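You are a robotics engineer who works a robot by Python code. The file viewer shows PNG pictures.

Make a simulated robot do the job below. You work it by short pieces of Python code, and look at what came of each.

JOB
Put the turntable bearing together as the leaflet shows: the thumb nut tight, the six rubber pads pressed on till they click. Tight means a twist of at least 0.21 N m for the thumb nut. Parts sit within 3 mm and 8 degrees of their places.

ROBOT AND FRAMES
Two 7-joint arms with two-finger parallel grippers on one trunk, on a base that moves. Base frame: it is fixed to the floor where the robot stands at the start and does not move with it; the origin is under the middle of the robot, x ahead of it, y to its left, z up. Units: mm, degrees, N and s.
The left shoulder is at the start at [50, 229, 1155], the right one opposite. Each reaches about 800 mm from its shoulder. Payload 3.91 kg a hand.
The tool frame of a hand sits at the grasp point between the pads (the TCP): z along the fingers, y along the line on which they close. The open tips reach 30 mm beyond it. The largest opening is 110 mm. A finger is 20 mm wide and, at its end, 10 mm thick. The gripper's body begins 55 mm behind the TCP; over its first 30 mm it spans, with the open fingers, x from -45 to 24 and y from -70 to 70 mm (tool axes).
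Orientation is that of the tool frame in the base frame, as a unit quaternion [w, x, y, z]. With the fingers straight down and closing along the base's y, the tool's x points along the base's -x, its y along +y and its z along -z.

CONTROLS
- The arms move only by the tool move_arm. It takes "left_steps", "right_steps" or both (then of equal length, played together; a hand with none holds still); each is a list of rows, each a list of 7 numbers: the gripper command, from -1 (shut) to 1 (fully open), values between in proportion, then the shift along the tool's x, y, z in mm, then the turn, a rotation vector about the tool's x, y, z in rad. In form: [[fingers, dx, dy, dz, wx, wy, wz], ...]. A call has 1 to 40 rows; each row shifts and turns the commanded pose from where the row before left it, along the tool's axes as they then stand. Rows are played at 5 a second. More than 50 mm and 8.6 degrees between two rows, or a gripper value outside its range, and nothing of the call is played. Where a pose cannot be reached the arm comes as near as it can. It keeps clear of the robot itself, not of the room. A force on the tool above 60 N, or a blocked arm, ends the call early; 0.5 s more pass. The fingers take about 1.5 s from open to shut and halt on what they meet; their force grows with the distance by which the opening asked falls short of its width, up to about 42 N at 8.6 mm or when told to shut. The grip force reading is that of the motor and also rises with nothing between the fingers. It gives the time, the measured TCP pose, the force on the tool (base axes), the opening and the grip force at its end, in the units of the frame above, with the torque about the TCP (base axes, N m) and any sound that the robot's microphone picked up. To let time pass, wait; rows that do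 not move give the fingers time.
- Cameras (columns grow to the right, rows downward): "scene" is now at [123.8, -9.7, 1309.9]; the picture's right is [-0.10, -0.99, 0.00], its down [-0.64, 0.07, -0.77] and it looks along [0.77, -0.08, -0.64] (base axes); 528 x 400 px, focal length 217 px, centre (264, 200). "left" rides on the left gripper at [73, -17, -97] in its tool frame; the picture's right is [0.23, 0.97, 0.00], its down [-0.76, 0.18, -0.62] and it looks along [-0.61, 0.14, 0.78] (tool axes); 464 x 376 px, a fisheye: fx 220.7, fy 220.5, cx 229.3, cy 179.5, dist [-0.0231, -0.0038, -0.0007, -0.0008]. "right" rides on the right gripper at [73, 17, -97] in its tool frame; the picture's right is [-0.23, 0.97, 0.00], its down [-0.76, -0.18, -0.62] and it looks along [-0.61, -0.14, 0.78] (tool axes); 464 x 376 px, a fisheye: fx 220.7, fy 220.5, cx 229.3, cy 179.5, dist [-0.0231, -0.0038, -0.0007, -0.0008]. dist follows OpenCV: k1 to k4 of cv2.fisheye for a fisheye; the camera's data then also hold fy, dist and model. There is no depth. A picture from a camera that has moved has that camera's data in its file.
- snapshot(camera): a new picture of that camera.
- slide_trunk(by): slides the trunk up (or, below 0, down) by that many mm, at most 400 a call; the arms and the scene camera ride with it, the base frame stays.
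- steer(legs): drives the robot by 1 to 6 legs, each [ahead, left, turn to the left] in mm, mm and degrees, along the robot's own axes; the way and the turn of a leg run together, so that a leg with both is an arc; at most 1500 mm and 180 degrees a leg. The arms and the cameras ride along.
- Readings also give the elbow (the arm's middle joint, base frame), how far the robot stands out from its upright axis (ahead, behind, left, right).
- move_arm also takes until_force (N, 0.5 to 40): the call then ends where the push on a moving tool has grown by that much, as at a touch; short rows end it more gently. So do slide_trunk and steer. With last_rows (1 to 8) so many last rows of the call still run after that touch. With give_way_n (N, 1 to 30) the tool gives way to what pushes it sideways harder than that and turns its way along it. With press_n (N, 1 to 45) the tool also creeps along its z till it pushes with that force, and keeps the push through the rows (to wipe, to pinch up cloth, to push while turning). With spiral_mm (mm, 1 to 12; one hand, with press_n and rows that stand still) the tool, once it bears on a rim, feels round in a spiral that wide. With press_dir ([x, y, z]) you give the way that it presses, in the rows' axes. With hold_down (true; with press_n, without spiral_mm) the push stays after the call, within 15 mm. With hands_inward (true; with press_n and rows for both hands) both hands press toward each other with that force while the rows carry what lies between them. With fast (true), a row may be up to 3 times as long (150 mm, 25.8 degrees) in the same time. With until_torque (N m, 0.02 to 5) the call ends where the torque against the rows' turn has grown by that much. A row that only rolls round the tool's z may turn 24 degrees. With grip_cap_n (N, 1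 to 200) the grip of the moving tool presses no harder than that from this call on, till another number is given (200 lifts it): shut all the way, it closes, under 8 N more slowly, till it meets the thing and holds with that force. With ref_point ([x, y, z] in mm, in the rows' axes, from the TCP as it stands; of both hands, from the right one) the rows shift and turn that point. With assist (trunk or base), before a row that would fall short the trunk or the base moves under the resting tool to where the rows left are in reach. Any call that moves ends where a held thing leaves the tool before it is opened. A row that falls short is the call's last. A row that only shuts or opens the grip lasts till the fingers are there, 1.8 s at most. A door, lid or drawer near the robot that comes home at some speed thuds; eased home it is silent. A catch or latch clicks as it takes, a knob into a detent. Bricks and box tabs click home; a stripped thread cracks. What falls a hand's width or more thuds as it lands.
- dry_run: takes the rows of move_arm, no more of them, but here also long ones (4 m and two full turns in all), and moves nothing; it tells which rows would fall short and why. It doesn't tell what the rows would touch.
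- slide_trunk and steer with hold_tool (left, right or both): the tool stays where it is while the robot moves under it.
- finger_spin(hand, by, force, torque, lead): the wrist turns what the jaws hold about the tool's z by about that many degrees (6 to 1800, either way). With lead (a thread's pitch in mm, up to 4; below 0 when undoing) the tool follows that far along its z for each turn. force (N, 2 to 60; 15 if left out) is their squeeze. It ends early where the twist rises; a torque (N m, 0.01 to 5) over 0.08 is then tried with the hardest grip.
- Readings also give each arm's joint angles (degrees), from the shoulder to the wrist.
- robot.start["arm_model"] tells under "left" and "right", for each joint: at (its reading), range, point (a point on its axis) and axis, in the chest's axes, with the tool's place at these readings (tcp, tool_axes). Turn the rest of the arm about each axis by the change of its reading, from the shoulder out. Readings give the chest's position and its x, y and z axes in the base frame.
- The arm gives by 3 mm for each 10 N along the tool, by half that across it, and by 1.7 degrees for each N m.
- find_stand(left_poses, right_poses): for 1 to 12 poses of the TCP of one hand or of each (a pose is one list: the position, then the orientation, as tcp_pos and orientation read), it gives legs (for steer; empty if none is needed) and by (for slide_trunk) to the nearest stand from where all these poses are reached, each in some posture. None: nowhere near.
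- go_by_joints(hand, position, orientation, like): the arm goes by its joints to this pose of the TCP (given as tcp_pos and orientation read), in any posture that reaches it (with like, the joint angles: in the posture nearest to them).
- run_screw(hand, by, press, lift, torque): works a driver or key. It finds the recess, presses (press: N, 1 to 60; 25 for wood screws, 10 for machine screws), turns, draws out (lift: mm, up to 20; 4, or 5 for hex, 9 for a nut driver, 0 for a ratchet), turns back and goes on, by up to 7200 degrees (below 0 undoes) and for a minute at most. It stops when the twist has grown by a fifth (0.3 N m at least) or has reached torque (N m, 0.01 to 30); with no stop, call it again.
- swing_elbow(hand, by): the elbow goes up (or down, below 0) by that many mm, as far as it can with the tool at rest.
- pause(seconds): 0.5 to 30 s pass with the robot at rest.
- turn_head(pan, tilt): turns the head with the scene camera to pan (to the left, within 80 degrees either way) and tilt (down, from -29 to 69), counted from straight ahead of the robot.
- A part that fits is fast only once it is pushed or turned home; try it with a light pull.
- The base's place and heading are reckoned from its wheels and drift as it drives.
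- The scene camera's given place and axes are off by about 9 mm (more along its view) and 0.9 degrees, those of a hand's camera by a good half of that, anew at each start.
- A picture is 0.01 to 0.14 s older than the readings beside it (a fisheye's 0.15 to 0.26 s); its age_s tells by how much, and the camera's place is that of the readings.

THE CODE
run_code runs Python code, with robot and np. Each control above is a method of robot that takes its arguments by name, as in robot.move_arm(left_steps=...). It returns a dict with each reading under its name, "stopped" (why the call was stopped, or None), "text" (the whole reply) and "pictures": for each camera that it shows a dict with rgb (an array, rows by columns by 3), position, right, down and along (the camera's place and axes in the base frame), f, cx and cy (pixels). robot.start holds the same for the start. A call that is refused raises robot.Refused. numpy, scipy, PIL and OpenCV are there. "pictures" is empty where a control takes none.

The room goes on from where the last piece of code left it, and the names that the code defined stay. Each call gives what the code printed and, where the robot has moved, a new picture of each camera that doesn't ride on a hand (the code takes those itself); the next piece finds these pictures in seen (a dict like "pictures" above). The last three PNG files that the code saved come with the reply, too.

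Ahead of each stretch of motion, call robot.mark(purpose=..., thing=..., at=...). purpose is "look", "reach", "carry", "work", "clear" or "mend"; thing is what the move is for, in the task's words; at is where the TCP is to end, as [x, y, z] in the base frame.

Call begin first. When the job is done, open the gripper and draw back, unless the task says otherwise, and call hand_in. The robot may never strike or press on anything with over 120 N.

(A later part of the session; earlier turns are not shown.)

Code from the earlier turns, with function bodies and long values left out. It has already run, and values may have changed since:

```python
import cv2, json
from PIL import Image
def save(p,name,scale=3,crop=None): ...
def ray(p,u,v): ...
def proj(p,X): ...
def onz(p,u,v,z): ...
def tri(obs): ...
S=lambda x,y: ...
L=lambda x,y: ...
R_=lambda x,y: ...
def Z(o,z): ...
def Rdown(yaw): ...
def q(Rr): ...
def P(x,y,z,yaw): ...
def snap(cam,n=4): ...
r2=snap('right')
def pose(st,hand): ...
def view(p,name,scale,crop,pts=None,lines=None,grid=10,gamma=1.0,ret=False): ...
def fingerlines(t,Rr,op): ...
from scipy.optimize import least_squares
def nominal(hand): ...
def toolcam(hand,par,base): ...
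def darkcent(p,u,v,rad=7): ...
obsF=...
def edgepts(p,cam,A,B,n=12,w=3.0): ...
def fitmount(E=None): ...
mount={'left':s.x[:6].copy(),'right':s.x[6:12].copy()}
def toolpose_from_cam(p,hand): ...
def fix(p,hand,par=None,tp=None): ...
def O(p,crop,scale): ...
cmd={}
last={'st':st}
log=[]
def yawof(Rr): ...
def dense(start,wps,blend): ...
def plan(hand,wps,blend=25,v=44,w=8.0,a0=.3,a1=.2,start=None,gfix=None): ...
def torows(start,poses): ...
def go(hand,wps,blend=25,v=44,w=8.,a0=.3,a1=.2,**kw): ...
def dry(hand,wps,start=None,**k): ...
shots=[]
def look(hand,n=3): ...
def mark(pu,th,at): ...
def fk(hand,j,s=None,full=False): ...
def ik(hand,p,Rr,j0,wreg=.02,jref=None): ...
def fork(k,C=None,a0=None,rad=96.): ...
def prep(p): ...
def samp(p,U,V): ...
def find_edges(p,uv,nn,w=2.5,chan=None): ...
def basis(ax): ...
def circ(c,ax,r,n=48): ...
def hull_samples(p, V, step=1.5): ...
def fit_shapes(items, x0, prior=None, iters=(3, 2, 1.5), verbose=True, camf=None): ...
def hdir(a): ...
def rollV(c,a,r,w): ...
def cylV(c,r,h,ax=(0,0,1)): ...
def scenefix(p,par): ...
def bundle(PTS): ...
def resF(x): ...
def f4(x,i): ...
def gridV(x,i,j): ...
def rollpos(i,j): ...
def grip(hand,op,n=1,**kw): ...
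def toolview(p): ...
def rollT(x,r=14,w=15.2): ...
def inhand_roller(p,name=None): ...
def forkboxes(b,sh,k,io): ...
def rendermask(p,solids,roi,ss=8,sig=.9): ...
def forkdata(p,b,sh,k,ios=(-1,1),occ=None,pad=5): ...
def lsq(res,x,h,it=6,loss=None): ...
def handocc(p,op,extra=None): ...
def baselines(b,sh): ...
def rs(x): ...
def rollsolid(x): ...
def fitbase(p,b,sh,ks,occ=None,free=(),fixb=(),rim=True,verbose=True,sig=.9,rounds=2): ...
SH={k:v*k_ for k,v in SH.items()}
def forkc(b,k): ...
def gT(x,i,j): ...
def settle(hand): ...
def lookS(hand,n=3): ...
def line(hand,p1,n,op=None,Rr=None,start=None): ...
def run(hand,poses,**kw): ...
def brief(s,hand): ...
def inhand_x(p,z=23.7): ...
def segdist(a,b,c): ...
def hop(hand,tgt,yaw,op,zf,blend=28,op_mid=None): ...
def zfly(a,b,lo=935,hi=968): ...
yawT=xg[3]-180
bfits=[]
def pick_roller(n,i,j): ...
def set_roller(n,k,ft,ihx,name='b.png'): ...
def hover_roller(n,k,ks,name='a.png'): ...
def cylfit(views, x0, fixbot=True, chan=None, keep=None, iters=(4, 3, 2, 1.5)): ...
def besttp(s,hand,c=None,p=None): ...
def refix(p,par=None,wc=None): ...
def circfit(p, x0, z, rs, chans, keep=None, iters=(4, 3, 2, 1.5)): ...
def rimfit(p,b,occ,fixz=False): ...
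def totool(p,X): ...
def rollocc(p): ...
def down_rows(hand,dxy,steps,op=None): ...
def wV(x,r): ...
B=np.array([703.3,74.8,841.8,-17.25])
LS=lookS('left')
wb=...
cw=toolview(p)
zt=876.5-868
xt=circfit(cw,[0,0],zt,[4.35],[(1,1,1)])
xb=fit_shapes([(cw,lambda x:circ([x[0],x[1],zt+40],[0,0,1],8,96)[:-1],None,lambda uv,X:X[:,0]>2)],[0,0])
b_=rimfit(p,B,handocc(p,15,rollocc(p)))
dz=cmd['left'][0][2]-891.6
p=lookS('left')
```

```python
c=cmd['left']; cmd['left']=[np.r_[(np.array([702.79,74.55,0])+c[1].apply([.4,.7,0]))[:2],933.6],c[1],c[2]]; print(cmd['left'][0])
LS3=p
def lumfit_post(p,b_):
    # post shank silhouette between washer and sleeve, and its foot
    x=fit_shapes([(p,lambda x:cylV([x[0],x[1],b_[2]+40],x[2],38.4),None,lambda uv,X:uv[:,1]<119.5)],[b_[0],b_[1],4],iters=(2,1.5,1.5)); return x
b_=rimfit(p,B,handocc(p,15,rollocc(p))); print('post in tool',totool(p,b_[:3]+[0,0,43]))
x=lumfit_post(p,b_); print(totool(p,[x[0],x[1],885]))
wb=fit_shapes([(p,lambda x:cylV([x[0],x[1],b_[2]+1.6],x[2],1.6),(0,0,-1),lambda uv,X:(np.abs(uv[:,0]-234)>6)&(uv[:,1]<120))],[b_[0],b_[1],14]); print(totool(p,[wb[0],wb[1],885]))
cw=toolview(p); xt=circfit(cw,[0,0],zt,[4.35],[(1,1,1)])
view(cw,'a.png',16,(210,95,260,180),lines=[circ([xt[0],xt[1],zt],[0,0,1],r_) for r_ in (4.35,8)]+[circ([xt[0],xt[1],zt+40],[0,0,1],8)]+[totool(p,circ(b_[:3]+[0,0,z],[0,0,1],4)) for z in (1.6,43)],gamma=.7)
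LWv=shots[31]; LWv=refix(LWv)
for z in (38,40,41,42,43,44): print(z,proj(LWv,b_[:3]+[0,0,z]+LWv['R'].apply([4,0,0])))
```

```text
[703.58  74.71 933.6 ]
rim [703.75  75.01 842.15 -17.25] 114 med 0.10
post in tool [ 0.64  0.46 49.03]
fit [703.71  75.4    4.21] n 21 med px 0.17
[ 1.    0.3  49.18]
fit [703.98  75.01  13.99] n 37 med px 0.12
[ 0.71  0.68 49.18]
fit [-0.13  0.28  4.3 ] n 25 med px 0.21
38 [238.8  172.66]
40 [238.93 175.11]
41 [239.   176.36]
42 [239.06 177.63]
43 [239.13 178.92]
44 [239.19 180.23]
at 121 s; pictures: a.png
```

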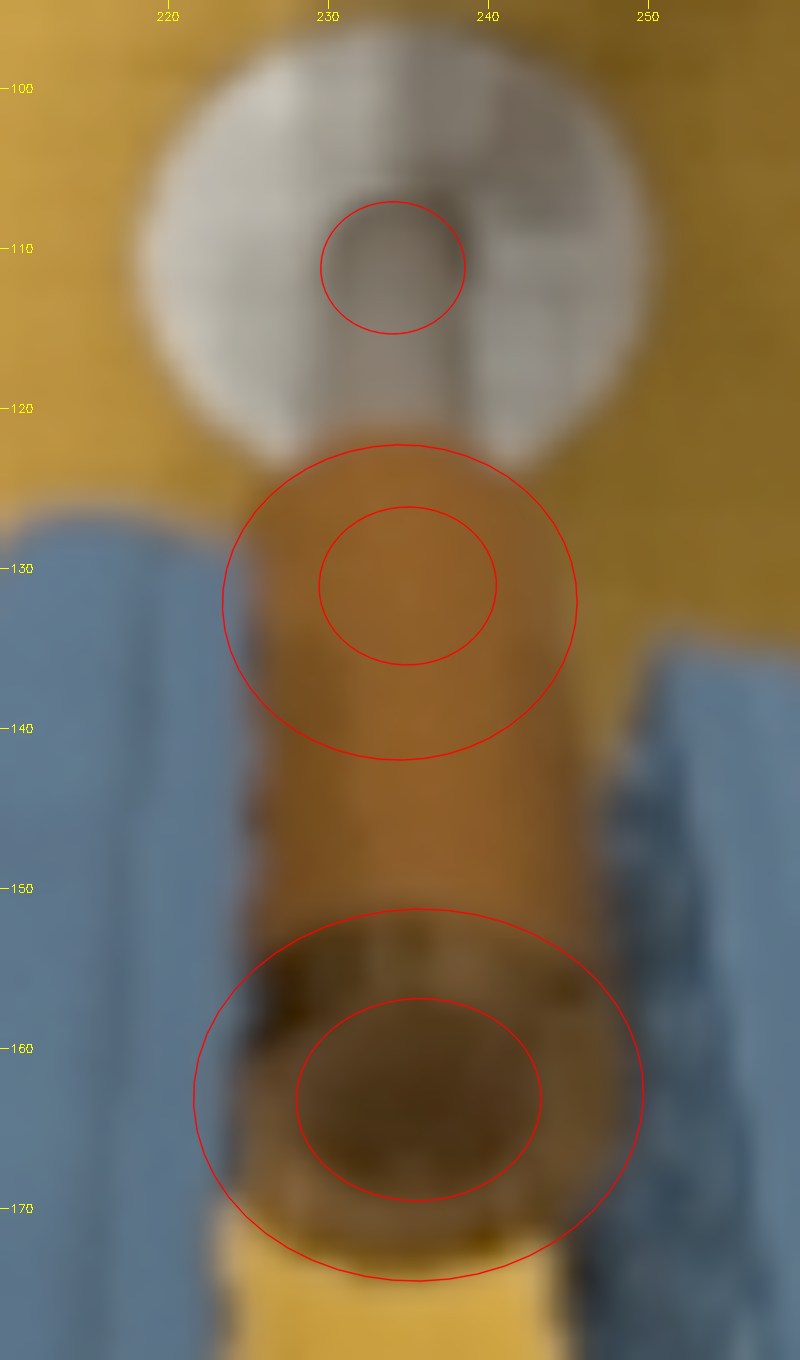

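```python
def run(hand,poses,**kw):
    start=list(cmd[hand]); rows=torows(start,poses)
    s=robot.move_arm(**{hand+'_steps':rows},**kw); last['st']=s
    t,Rr=pose(s,hand)
    if 'spiral_mm' in kw or 'give_way_n' in kw: cmd[hand]=[t,Rr,poses[-1][2]]
    elif 'press_n' in kw:
        z=poses[-1][1].apply([0,0,1]); cmd[hand]=[poses[-1][0]+z*((t-poses[-1][0])@z),poses[-1][1],poses[-1][2]]
    elif s['stopped']:
        import re
        m=re.search(r'row (\d+)',s['stopped']); i=min(int(m.group(1)),len(poses))-1 if m else len(poses)-1
        Pp=[start]+poses; a,b=Pp[i],Pp[i+1]; d=b[0]-a[0]
        if np.linalg.norm(d)>1e-6: d=d/np.linalg.norm(d); pp=a[0]+d*((t-a[0])@d)
        else: pp=b[0]
        cmd[hand]=[pp,b[1],b[2]]
    else: cmd[hand]=list(poses[-1])
    log.append((hand,list(cmd[hand]),s)); brief(s,hand); return s
dz=cmd['left'][0][2]-891.9
run('left',down_rows('left',[.3,.5],[-.5,.5,1.5,2.5,4,5,5,5,5,5,dz-38,3,2]),until_force=5)
p=lookS('left'); brief(last['st'],'left'); view(p,'a.png',8,(180,100,300,220),gamma=.8)
b_=rimfit(p,B,handocc(p,15,rollocc(p))); print('post in tool',totool(p,b_[:3]+[0,0,43]))
```

```text
t=122.1 stop=stopped in row 5 (left hand): the force on the tool changed by as much as was asked; the c tcp=[703.5  74.3 934.2] yaw=-108.6 tilt=[0.09 0.07] cmd=[704.15  74.83 934.2 ] F=[0.4, -0.2, 1.2] M=[-0.01, 0.05, 0.01] op=15.0 gf=20.7 j=[78.6, 16.4, -80.7, 92.1, 79.2, -96.5, -16.6]
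shot 35 cam-tcp [704.98  74.89 934.27] read [703.5  74.3 934.2] cmd [704.15  74.83 934.2 ] yaw -108.50
t=122.6 stop= tcp=[703.5  74.3 934.2] yaw=-108.6 tilt=[0.09 0.07] cmd=[704.15  74.83 934.2 ] F=[-0.5, 0.4, 0.5] M=[-0.02, 0.02, -0.03] op=15.0 gf=20.8 j=[78.6, 16.4, -80.7, 92.1, 79.2, -96.5, -16.6]
rim [703.27  74.66 842.23 -17.25] 117 med 0.10
post in tool [-0.08 -0.49 49.04]
at 123 s; pictures: scene, a.png
```

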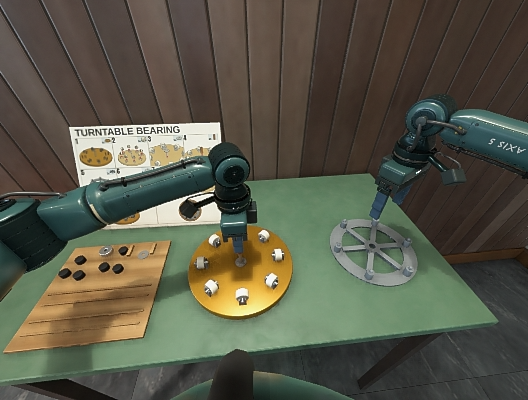

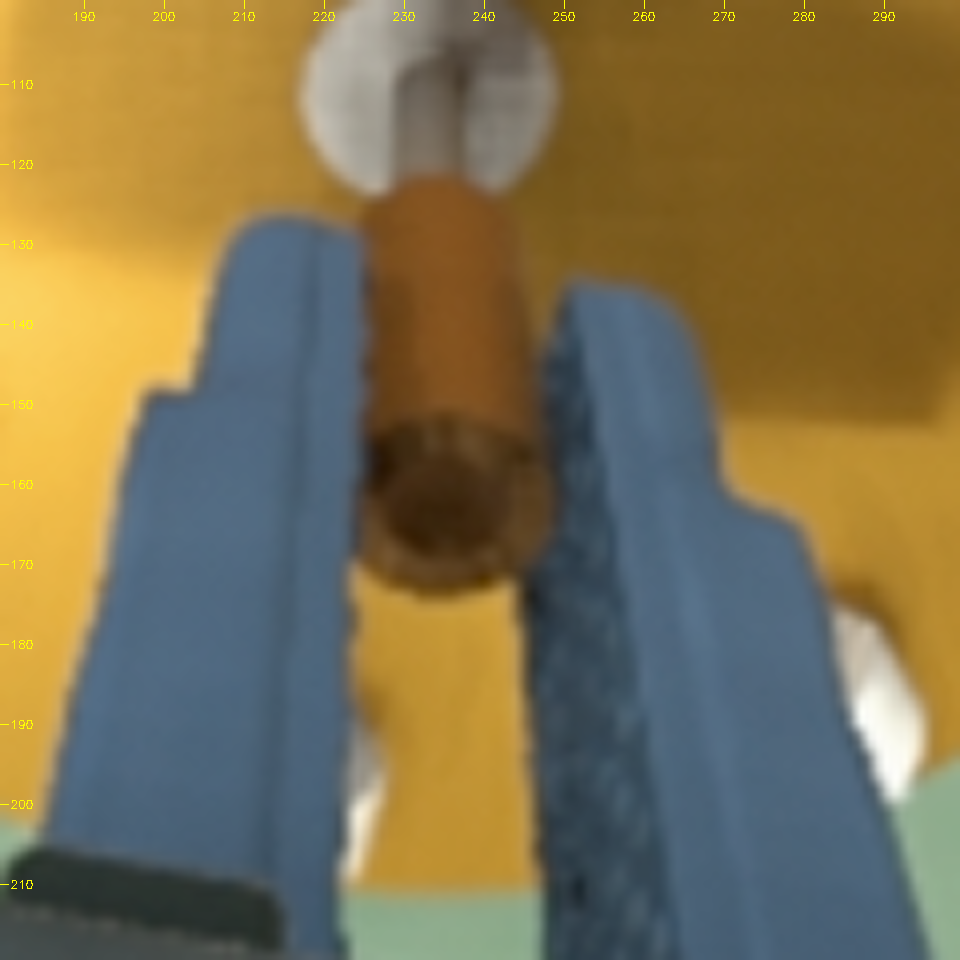

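```python
c=cmd['left']; ps=[]
for i,(f,dz_) in enumerate([(.3,.3),(.65,.6),(1,.8),(1,1.2),(1,2.2),(1,4)]):
    ps.append([c[0]+c[1].apply([-.4*f,-.55*f,dz_]),c[1],c[2]])
ps+=line('left',np.r_[ps[-1][0][:2],895],7,start=ps[-1]); ps+=line('left',np.r_[ps[-1][0][:2],892],2,start=ps[-1])
run('left',ps,until_force=5)
p=lookS('left'); brief(last['st'],'left'); view(p,'a.png',8,(180,100,300,220),gamma=.8)
b_=rimfit(p,B,handocc(p,15,rollocc(p))); print('post in tool',totool(p,b_[:3]+[0,0,43]))
```

```text
t=126.0 stop= tcp=[702.7  74.1 890.7] yaw=-108.6 tilt=[ 0.07 -0.09] cmd=[703.5   74.63 892.  ] F=[1.6, -1.7, 1.0] M=[-0.01, 0.0, 0.01] op=15.0 gf=20.6 j=[74.7, 16.4, -83.1, 91.0, 75.3, -92.7, -17.5]
shot 36 cam-tcp [704.22  75.62 892.03] read [702.7  74.1 890.7] cmd [703.5   74.63 892.  ] yaw -108.51
t=126.5 stop= tcp=[702.7  74.1 890.7] yaw=-108.6 tilt=[ 0.07 -0.09] cmd=[703.5   74.63 892.  ] F=[-0.1, -2.0, 0.7] M=[0.01, -0.02, 0.03] op=15.0 gf=20.2 j=[74.6, 16.4, -83.1, 91.0, 75.3, -92.7, -17.5]
rim [703.16  74.72 841.16 -17.25] 86 med 0.10
post in tool [0.39 0.04 7.23]
at 126 s; pictures: scene, a.png
```

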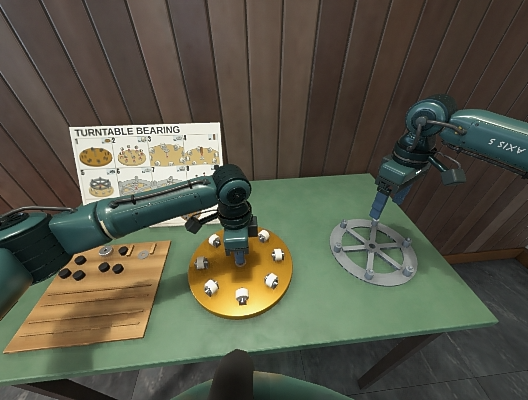

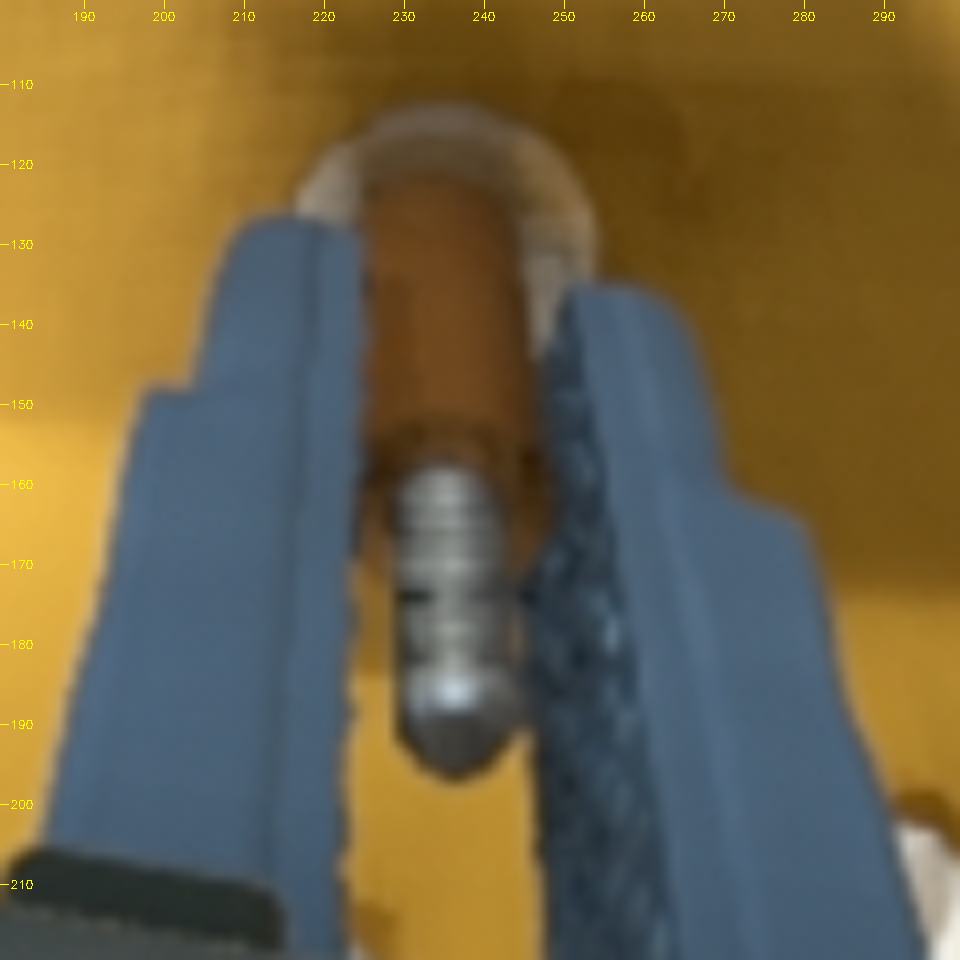

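```python
mark('clear','sleeve',cmd['left'][0]); grip('left',28)
W2=np.array([843.7,304.9])
mark('reach','second washer',np.r_[W2,866])
run('left',hop('left',np.r_[W2,866],yawT,37,950))
LW3=lookS('left'); view(LW3,'b.png',6,(170,70,340,220),gamma=.8)
R4=refix(look('right'))
view(R4,'a.png',7,(130,0,330,180),gamma=.9)
Image.fromarray(np.hstack([view(R4,'',8,(130,135,190,195),gamma=.6,ret=True),view(R4,'',8,(285,110,345,170),gamma=.6,ret=True)])).save('c.png')
print(last['st']['right_opening'])
```

```text
t=127.0 stop= tcp=[702.7  75.5 891.2] yaw=-108.6 tilt=[0.09 0.07] cmd=[703.5   74.63 892.  ] F=[0.0, -0.3, 0.5] M=[-0.02, 0.0, 0.01] op=28.1 gf=0.0 j=[74.6, 16.5, -83.2, 91.1, 75.3, -92.7, -17.4]
t=129.9 stop= tcp=[843.4 304.9 865.1] yaw=-108.7 tilt=[ 0.32 -0.05] cmd=[843.7 304.9 866. ] F=[0.1, 0.6, 0.6] M=[-0.03, -0.01, -0.05] op=36.7 gf=0.1 j=[70.7, 47.6, -78.9, 86.1, 77.2, -86.0, -53.2]
shot 37 cam-tcp [842.9  304.14 865.64] read [843.2 305.  865.1] cmd [843.7 304.9 866. ] yaw -108.71
shot 38 cam-tcp [ 618.01 -269.71  992.86] read [ 618.2 -269.3  993.1] cmd [ 618.3 -269.2  993.2] yaw 9.92
80.5
at 130 s; pictures: scene, b.png, a.png, c.png
```

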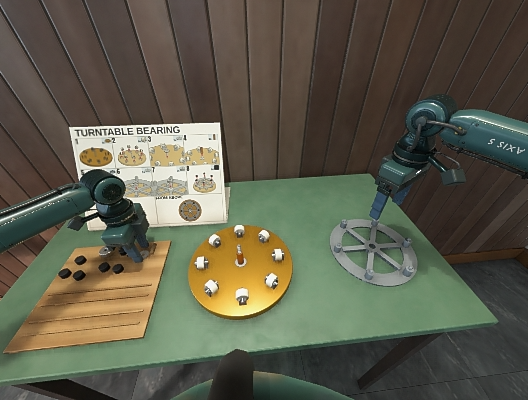

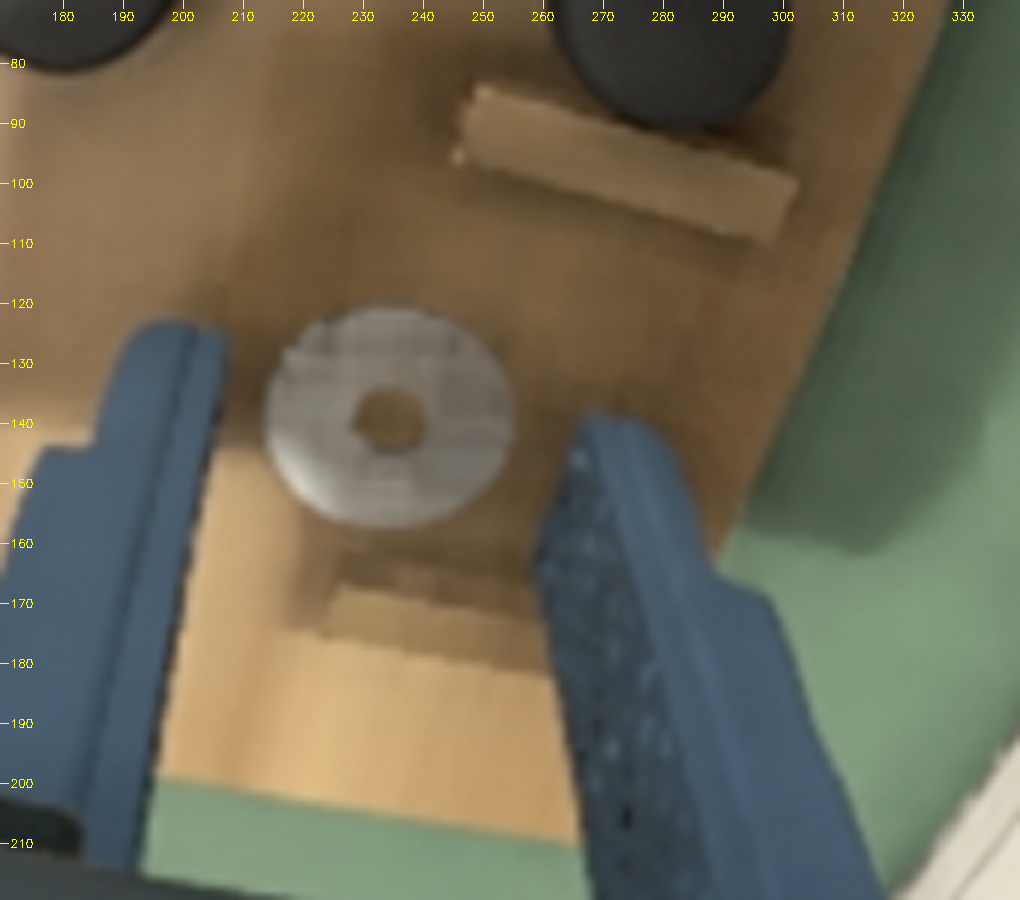

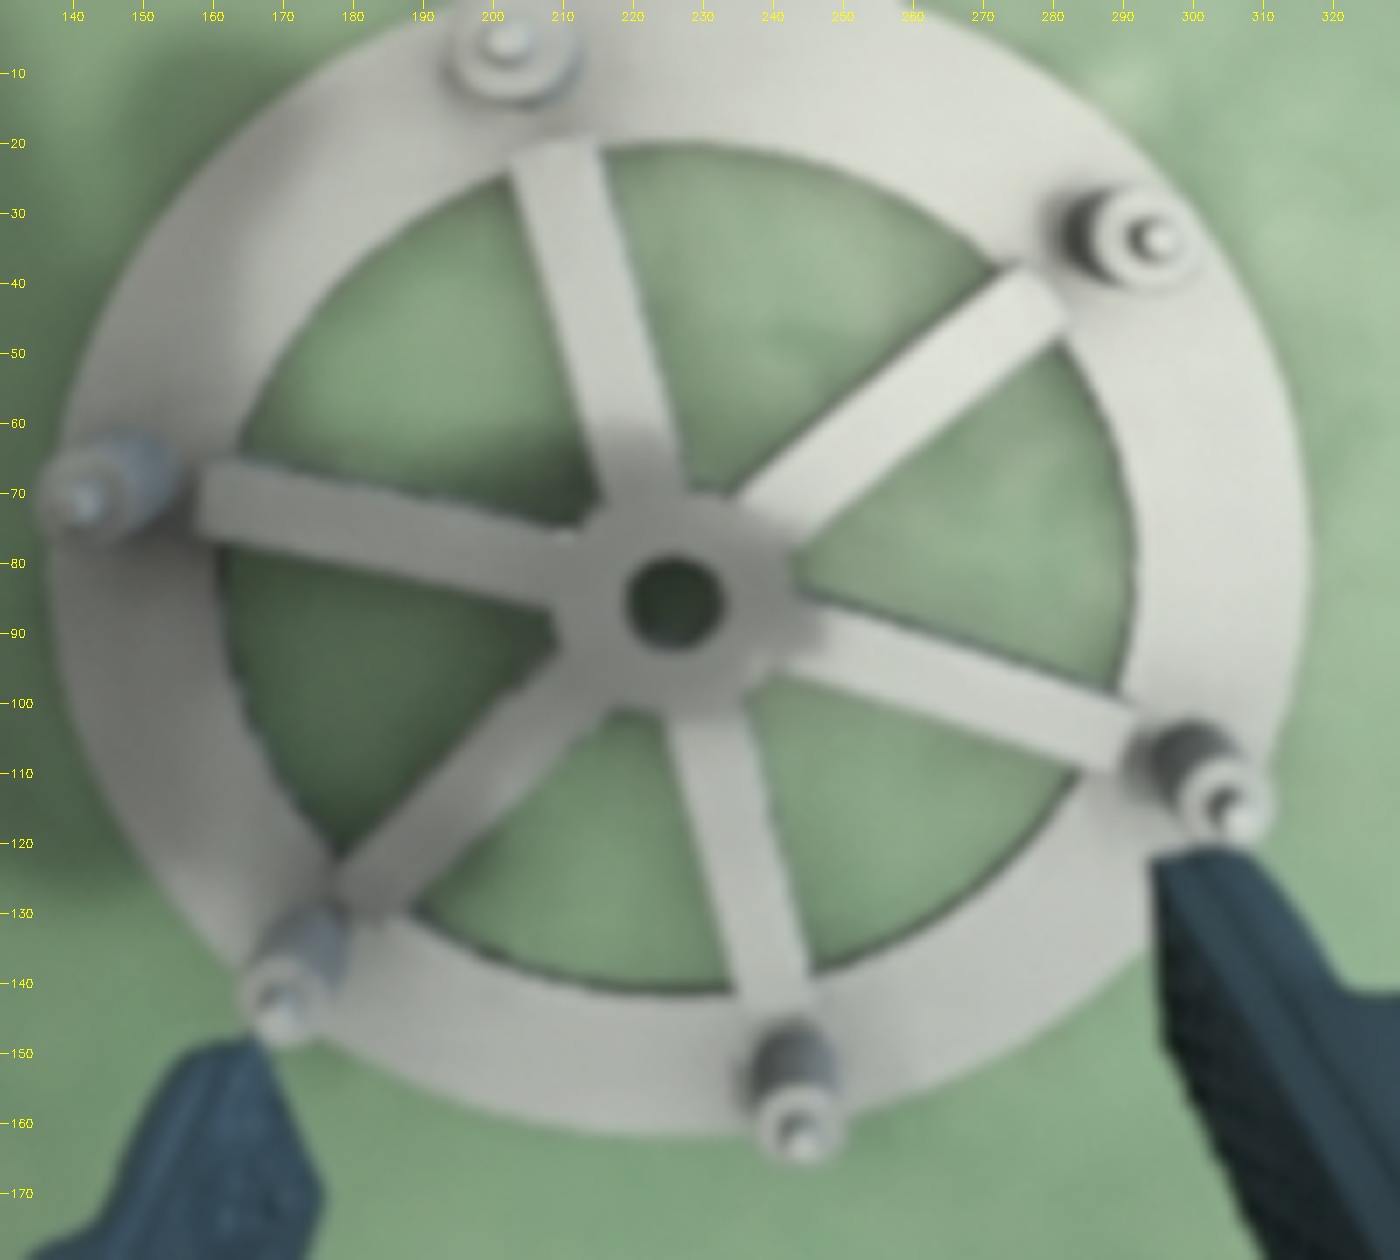

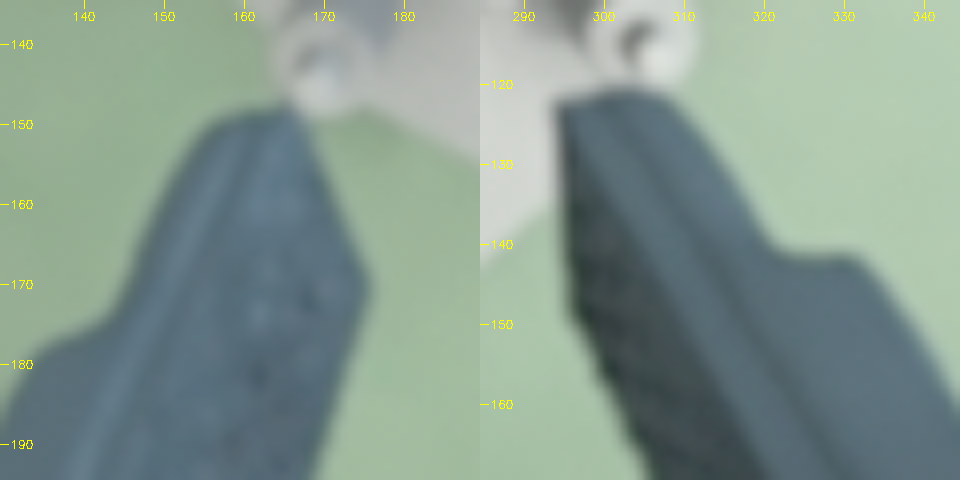

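```python
cR=[((10,-40.25,30),(165.6,147.6)),((-10,-40.25,30),(175.8,170.2)),((10,40.25,30),(293.8,122.0)),((-10,40.25,30),(295.5,148.0))]
def resF(x):
    cam=toolcam('right',x[:6],r2); o=[]
    for X,uv in obsF['right']['c']+cR:
        X=np.array([X[0]*.955,X[1]+np.sign(X[1])*.92,30]); o+=list((proj(cam,X)-uv)/.4)
    sx,sz,y1,y2=23.64,-64.53,24.72,45.13
    for y,uv in zip((-y2,-y1,y1,y2),obsF['right']['s']): o+=list((proj(cam,[sx,y,sz])-uv)/.5)
    return np.r_[o,x[:3]/6,x[3:6]/.5]
s=least_squares(resF,mount['right']); print(s.x,s.fun); mount['right']=s.x.copy()
R4=refix(R4); R2n=fix(r2,'right')
# base as the right camera sees it
rimfit(R4,B,handocc(R4,80.5,rollocc(R4)))
print(fitbase(R2n,[708,74,838,-17.3],SH,[0,1,2,3,6,7],handocc(R2n,110),rounds=3)[0])
R4a=O(R4,(130,0),7); Ra=O(R2n,(80,70),9)
Rb=O(R2n,(208,12),9)
LH5=refix([p for k,p,b in bfits if k==5][0]); LH7=refix([p for k,p,b in bfits if k==7][0])
print('hub',tri([R4a(675,603),Ra(396,493)]))
view(LH5,'a.png',8,(315,185,425,245),gamma=.8); view(LH7,'b.png',8,(0,125,110,240),gamma=.8)
```

```text
[-4.99 -3.38  4.76 -0.21  0.45 -0.59] [ 0.2  -1.1   1.11 -0.45  0.08 -0.39 -1.07  0.85  1.83 -1.14  0.9   0.05
 -0.9   0.12 -0.26  0.57 -1.04  1.71 -0.42  1.23 -0.16 -0.77 -0.37 -0.54
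 -0.83 -0.56  0.79 -0.43  0.9  -1.17]
rim [ 15951.49  43043.9  -21313.56    -17.25] 97 med 0.04
base [705.99  75.75 842.32 -17.37] {} rms 0.118 n 2016
[705.99  75.75 842.32 -17.37]
hub (array([ 612.22, -273.68,  828.75]), [array([-0.1,  0.6]), array([-0.1, -0.3])])
at 130 s; pictures: a.png, b.png
```

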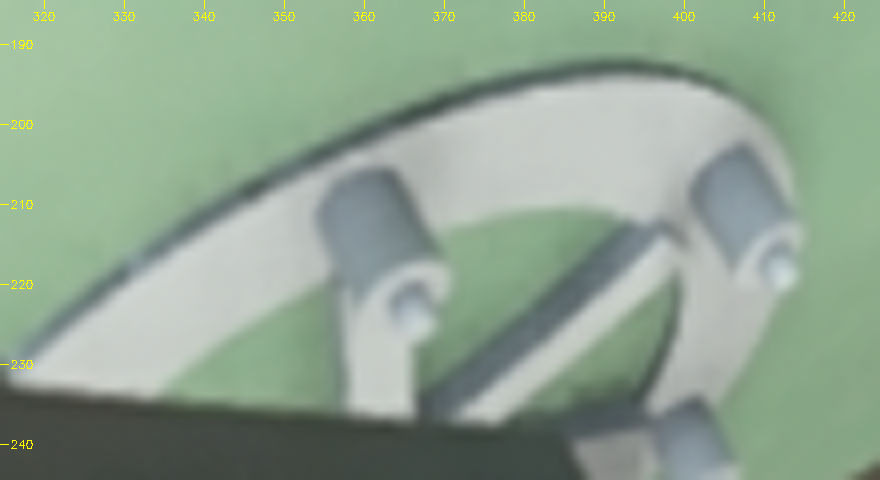

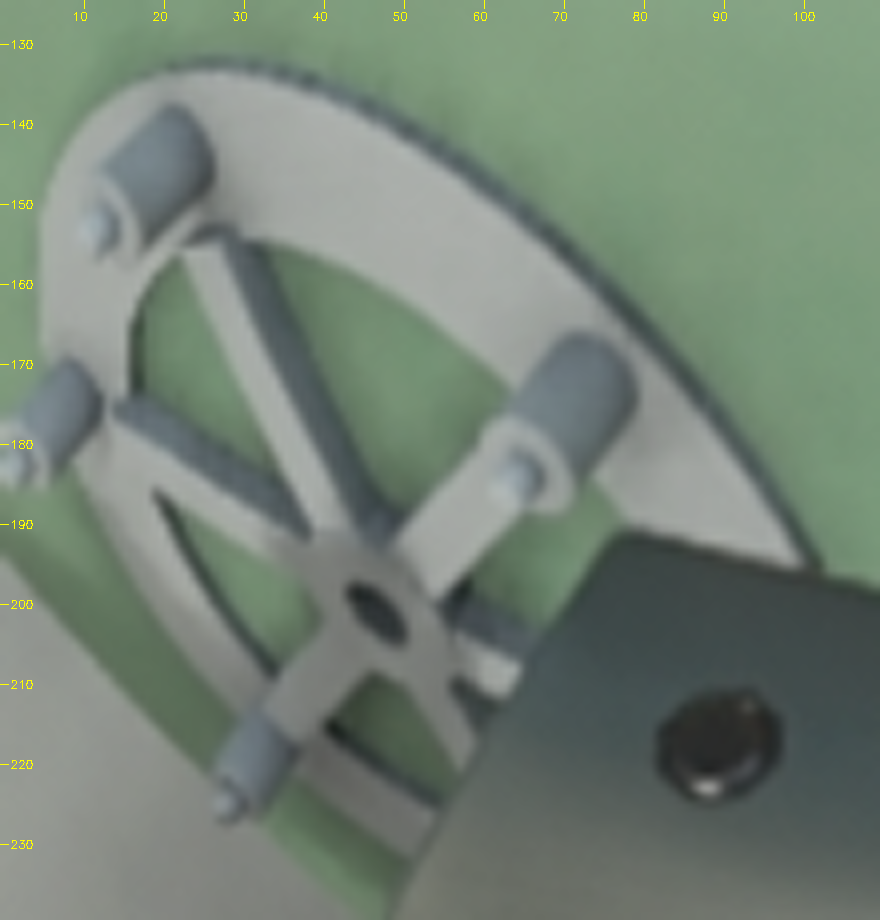

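```python
H7=O(LH7,(0,125),8); H5=O(LH5,(315,185),8)
print('hub top',*tri([R4a(675,603),H7(377,612)]))
print('pin 70',*tri([R4a(1240,818),H7(512,490),H5(780,275)]))
print('pin 130',*tri([R4a(1158,238),H5(418,322)]))
print('pin 10',*tri([R4a(803,1140),H7(95,238)]))
def flatV(x,r,z): return circ([x[0],x[1],z],[0,0,1],r,120)[:-1]
def notstud(c,rad=16):
    def k(uv,X):
        a=np.degrees(np.arctan2(X[:,1]-c[1],X[:,0]-c[0])); return np.abs((a-10.7+30)%60-30)>rad
    return k
def vis(p,op):
    oc=cv2.dilate(handocc(p,op).astype(np.uint8),np.ones((7,7)))
    return lambda uv,X:(oc[np.clip(uv[:,1].round().astype(int),0,375),np.clip(uv[:,0].round().astype(int),0,463)]==0)&(np.hypot(uv[:,0]-229.3,uv[:,1]-179.5)<230)
c0=[611,-273]
def both(f,g): return lambda uv,X:f(uv,X)&g(uv,X)
x=fit_shapes([(p,lambda x:cylV([x[0],x[1],x[2]],x[3],x[4]),None,both(notstud(c0,10),vis(p,op))) for p,op in ((R4,80),(LH7,27),(LH5,27),(R2n,110))],[611,-273,826,112,3.5],iters=(5,4,3,2,1.5))
xr=x
for z in (831,833,835):
    xh=circfit(R4,x[:2],z,[8.5],[(1,1,1)])
xi=fit_shapes([(R4,lambda x_:flatV(x_,x_[2],x[2]),None,both(notstud(c0,10),lambda uv,X:X[:,0]<580))],[x[0],x[1],78],prior=lambda x_:[(x_[0]-x[0])/.1,(x_[1]-x[1])/.1])
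for xy in [(548,610),(557,652),(795,590),(740,497),(688,495),(612,710),(663,713),(603,497),(575,528)]: 
    X=Z(R4a(*xy),833); print(np.linalg.norm(X[:2]-xh[:2]).round(1),np.degrees(np.arctan2(X[1]-xh[1],X[0]-xh[0])).round(1),end=' | ')
print(); print(np.linalg.norm(Z(R4a(510,160),833)-Z(R4a(598,145),833)))
```

```text
hub top [ 610.4  -273.21  830.89] [array([ 0.2, -0.5]), array([0.2, 0.3])]
pin 70 [ 661.89 -176.85  866.46] [array([ 4.5, 19.9]), array([ 6.9, 16.4]), array([-29.6,   5.6])]
pin 130 [ 593.4  -200.59  838.63] [array([-5. , 39.1]), array([-27.2,  17.3])]
pin 10 [ 611.71 -212.9   898.2 ] [array([ 48.1, -58.8]), array([12.7, 60.1])]
fit [ 610.91 -273.41  823.83  112.37    0.2 ] n 419 med px 0.20
fit [ 611.09 -273.57    8.18] n 29 med px 0.10
fit [ 610.59 -273.53    8.12] n 29 med px 0.10
fit [ 610.09 -273.49    8.06] n 29 med px 0.10
fit [ 610.91 -273.51   79.92] n 73 med px 0.10
20.9 -89.1 | 21.4 -68.4 | 19.8 93.3 | 20.9 147.1 | 18.5 170.5 | 22.1 -31.2 | 20.2 -8.3 | 21.4 -150.5 | 20.6 -131.5 | 
13.604885556147783
at 130 s; pictures: none, as the robot has not moved
```

```python
HC=np.array([610.9,-273.5])
an=[]
for xy in [(554,152),(1043,288),(1122,742),(775,1015),(365,893),(200,497)]:
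    X=Z(R4a(*xy),831); an.append(np.degrees(np.arctan2(X[1]-HC[1],X[0]-HC[0])))
print(np.array(an),np.mean(np.array(an)%60))
for nm,o in (('a',[R4a(1240,818),H7(95,238),H5(418,322)]),('b',[R4a(803,1140),H7(512,490)]),('c',[R4a(1240,818),H7(512,490)]),('d',[R4a(1158,238),H7(95,238),H5(780,275)]),('e',[R4a(1240,818),H7(512,490),H5(418,322)])):
    X,e=tri(o); print(nm,X,e,np.linalg.norm(X[:2]-HC))
SA=np.mean(np.array(an)%60); yR=SA-60; yR2=72.75-120
robot.mark
c=cmd['right']
print(robot.dry_run(right_steps=torows(c,[[np.r_[HC,900],Rdown(yR),80],[np.r_[HC,853],Rdown(yR),80],[np.r_[HC,960],Rdown(yR),80],[np.r_[B[:2],960],Rdown(yR2),80],[np.r_[B[:2],900],Rdown(yR2),80]]))['text'])
```

```text
[-169.38  131.85   71.27   10.42  -49.48 -109.03] 10.943181615975815
a [ 620.22 -165.43  871.52] [array([ 20.2, -11.5]), array([29.7, 24.7]), array([-12.9,  18.1])] 108.47569625788749
b [ 664.85 -234.31  848.04] [array([ 16.6, -30.7]), array([ 9.1, 30.4])] 66.67898070415329
c [ 643.01 -179.98  851.17] [array([ 0. , -0.1]), array([0. , 0.1])] 98.88095665977859
d [ 606.06 -178.17  878.72] [array([25.2, 60.2]), array([17.1, 29.1]), array([-62.3,  37.4])] 95.45071703508934
e [ 643.02 -180.    851.23] [array([ 0. , -0.1]), array([0. , 0.1]), array([-0.1, -0. ])] 98.86214247969359
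every row is in reach
at 130 s; pictures: scene
```

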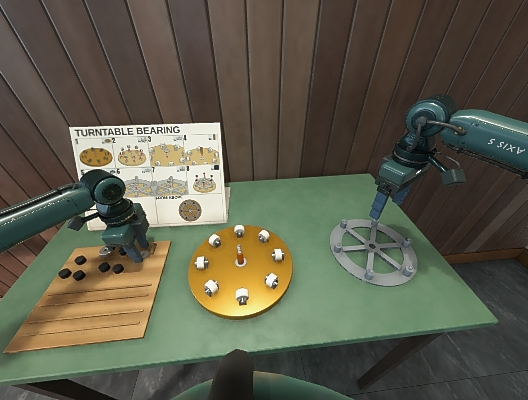

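```python
mark('reach','top ring',np.r_[HC,853.5])
go('right',[(np.r_[HC,900],yR,78),(np.r_[HC,867],yR,78)],blend=15)
R5=lookS('right')
xh=circfit(R5,HC,831,[8.3],[(1,1,1)]); print(totool(R5,[xh[0],xh[1],831]))
def ringlines(c,zb,sa):
    Ls=[circ([c[0],c[1],zb+8],[0,0,1],8.3),circ([c[0],c[1],zb+3],[0,0,1],80,96),circ([c[0],c[1],zb+3],[0,0,1],112,96)]
    for m in range(6):
        a=sa+60*m
        for sg in (-1,1): Ls.append([np.r_[c[:2],zb+8]+hdir(a)*r_+hdir(a+90)*7*sg for r_ in np.linspace(19,82,8)])
        Ls.append(circ(np.r_[c[:2],zb+28.3]+hdir(a)*99,[0,0,1],3))
    return Ls
view(R5,'a.png',3,(20,0,460,260),lines=ringlines(xh,823,SA),grid=20)
```

```text
t=133.0 stop= tcp=[ 611.1 -273.3  865.8] yaw=-49.2 tilt=[-0.21  0.1 ] cmd=[ 610.9 -273.5  867. ] F=[0.2, 0.0, -0.1] M=[0.01, -0.01, 0.02] op=78.6 gf=0.1 j=[76.2, 61.6, -88.8, 95.1, -97.8, 79.9, -114.5]
shot 39 cam-tcp [ 611.65 -274.13  866.31] read [ 610.9 -273.4  866.3] cmd [ 610.9 -273.5  867. ] yaw -49.15
fit [ 610.94 -273.63    8.47] n 51 med px 0.09
[ 0.04  0.1  35.72]
at 133 s; pictures: scene, a.png
```

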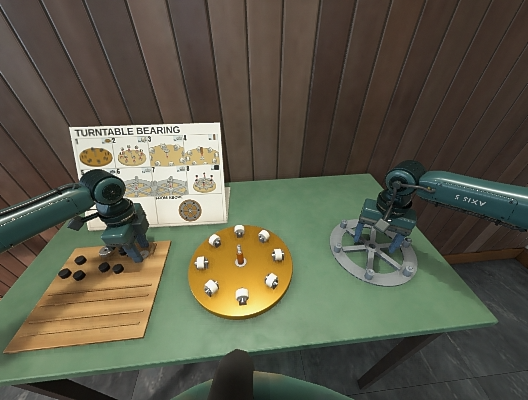

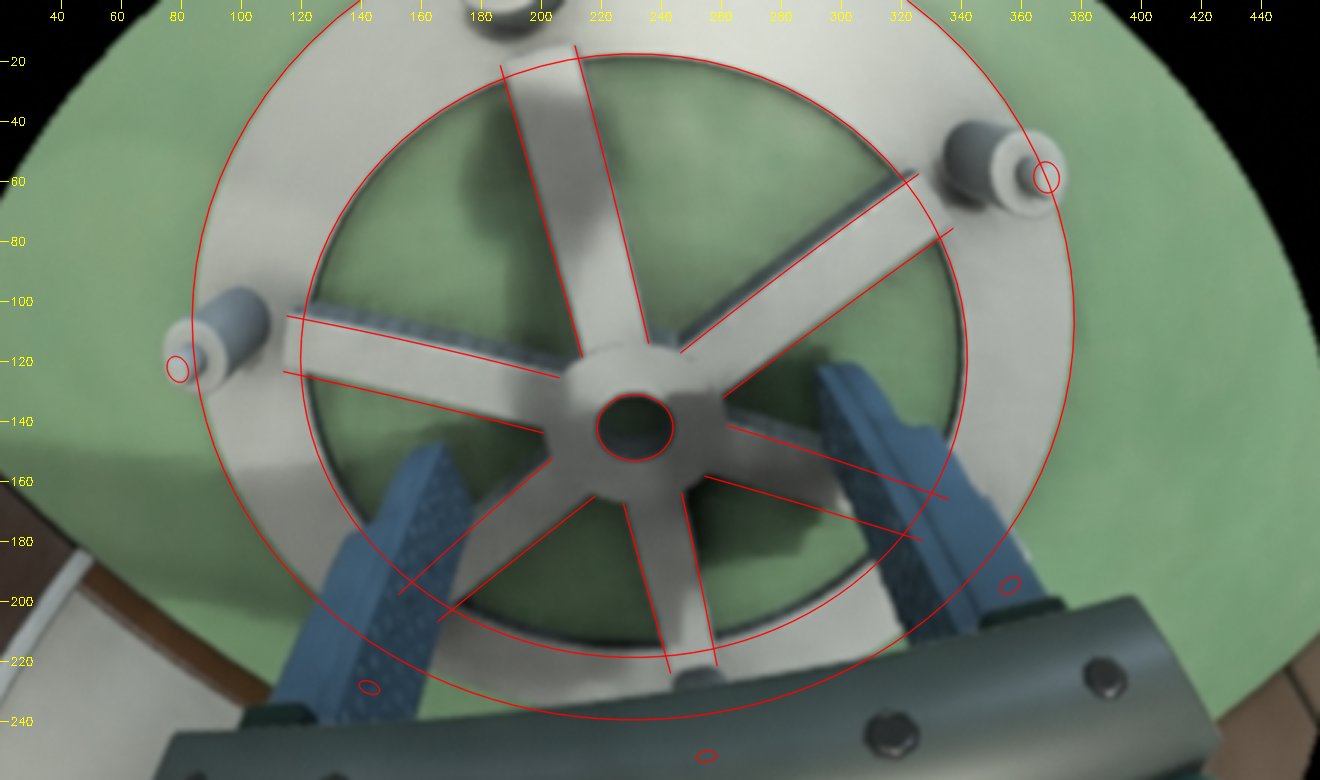

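```python
s=run('right',line('right',np.r_[HC,854.],4),until_force=3)
if s['stopped']: cmd['right'][0]=cmd['right'][0]; run('right',line('right',cmd['right'][0]+[0,0,.8],1))
s=grip('right',50)
R6=lookS('right'); brief(last['st'],'right')
xh=circfit(R6,HC,831,[8.3],[(1,1,1)]); hub_t=totool(R6,[xh[0],xh[1],831]); print(hub_t)
view(R6,'a.png',3,(20,0,460,260),lines=ringlines(xh,823,SA),grid=20)
```

```text
t=134.7 stop= tcp=[ 610.5 -274.1  853.4] yaw=-49.2 tilt=[-0.21  0.1 ] cmd=[ 610.9 -273.5  854. ] F=[-0.6, 0.1, -0.6] M=[0.0, 0.02, 0.01] op=78.6 gf=0.1 j=[77.3, 61.4, -92.0, 94.7, -97.5, 77.5, -114.4]
t=139.8 stop= tcp=[ 610.7 -274.   853.4] yaw=-49.2 tilt=[-0.1   0.05] cmd=[ 610.9 -273.5  854. ] F=[0.9, 0.4, -0.4] M=[0.04, 0.0, -0.01] op=61.8 gf=41.9 j=[77.2, 61.4, -92.0, 94.7, -97.5, 77.5, -114.4]
shot 40 cam-tcp [ 610.69 -274.41  853.22] read [ 610.7 -274.   853.4] cmd [ 610.9 -273.5  854. ] yaw -49.10
t=140.4 stop= tcp=[ 610.7 -274.   853.4] yaw=-49.2 tilt=[-0.1   0.05] cmd=[ 610.9 -273.5  854. ] F=[1.3, 0.4, 0.4] M=[0.03, -0.01, -0.01] op=61.8 gf=42.1 j=[77.2, 61.4, -92.0, 94.7, -97.5, 77.5, -114.4]
fit [ 610.56 -274.06    8.46] n 55 med px 0.09
[-0.16 -0.18 22.23]
at 141 s; pictures: scene, a.png
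```

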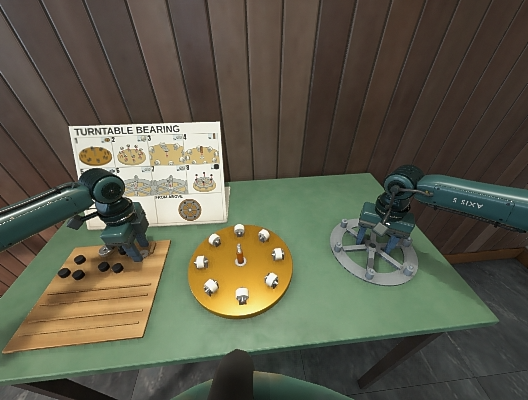

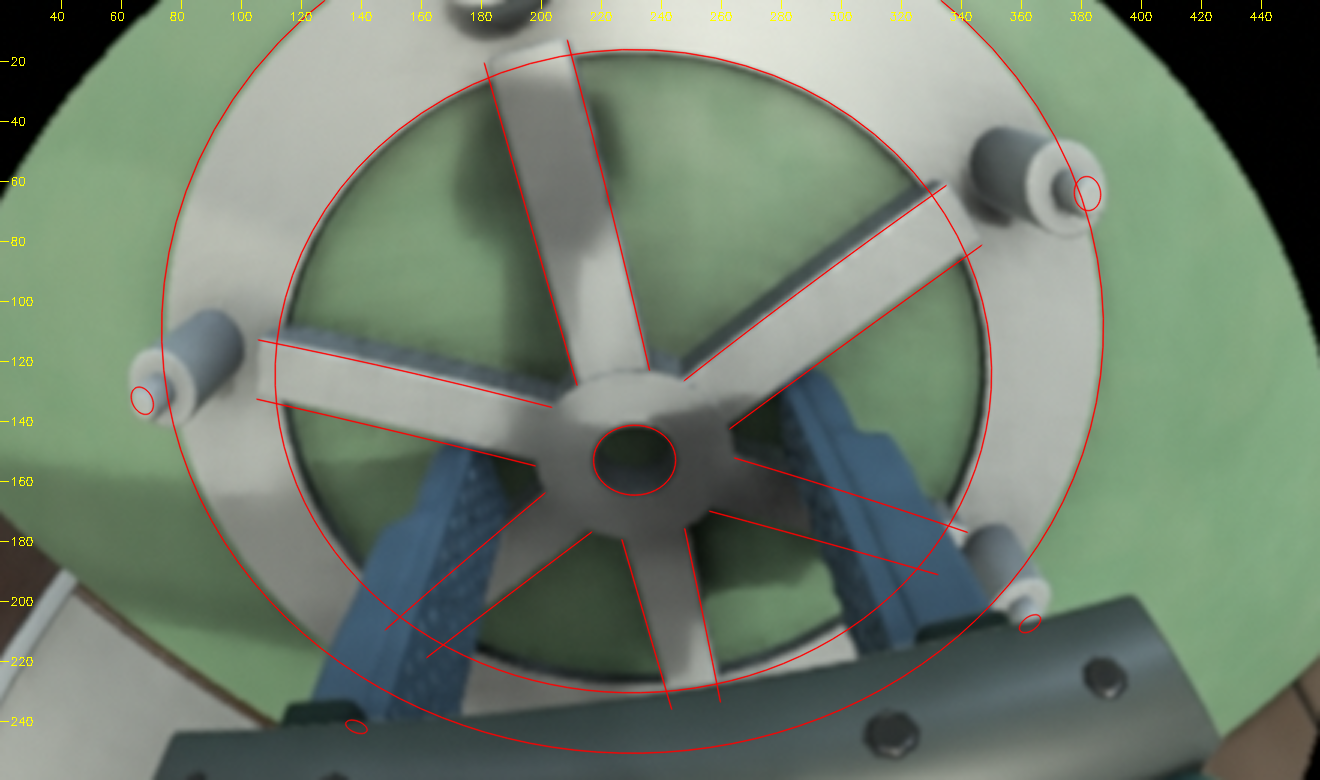

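```python
yR2=yR+(72.75-(SA+60)); print(yR,yR2)
tgt=np.r_[B[:2],946.]
mark('carry','top ring',np.r_[B[:2],902])
s=run('right',plan('right',[(np.r_[HC,962],yR,50),(np.r_[B[:2],962],yR2,50),(tgt,yR2,50)],blend=[40,14],v=36,a0=.12,a1=.15))
R7=lookS('right'); brief(last['st'],'right')
view(R7,'a.png',3,(20,0,460,260),lines=baselines(B,SH)[:2],grid=20); view(R7,'b.png',10,(190,80,280,185),gamma=.7)
```

```text
-49.05681838402418 -47.25
t=144.9 stop= tcp=[704.6  74.3 942. ] yaw=-47.4 tilt=[-0.31  0.14] cmd=[703.3  74.8 946. ] F=[0.2, -0.3, -5.9] M=[-0.01, 0.02, 0.01] op=61.7 gf=42.0 j=[86.4, 11.1, -88.7, 87.3, -93.4, 90.7, -74.0]
shot 41 cam-tcp [705.1   73.88 942.7 ] read [704.4  74.4 942. ] cmd [703.3  74.8 946. ] yaw -47.52
t=145.6 stop= tcp=[704.4  74.4 942. ] yaw=-47.4 tilt=[-0.31  0.14] cmd=[703.3  74.8 946. ] F=[0.3, 0.3, -5.4] M=[0.05, 0.01, 0.0] op=61.7 gf=42.0 j=[86.4, 11.1, -88.7, 87.4, -93.4, 90.7, -74.0]
at 146 s; pictures: scene, a.png, b.png
```

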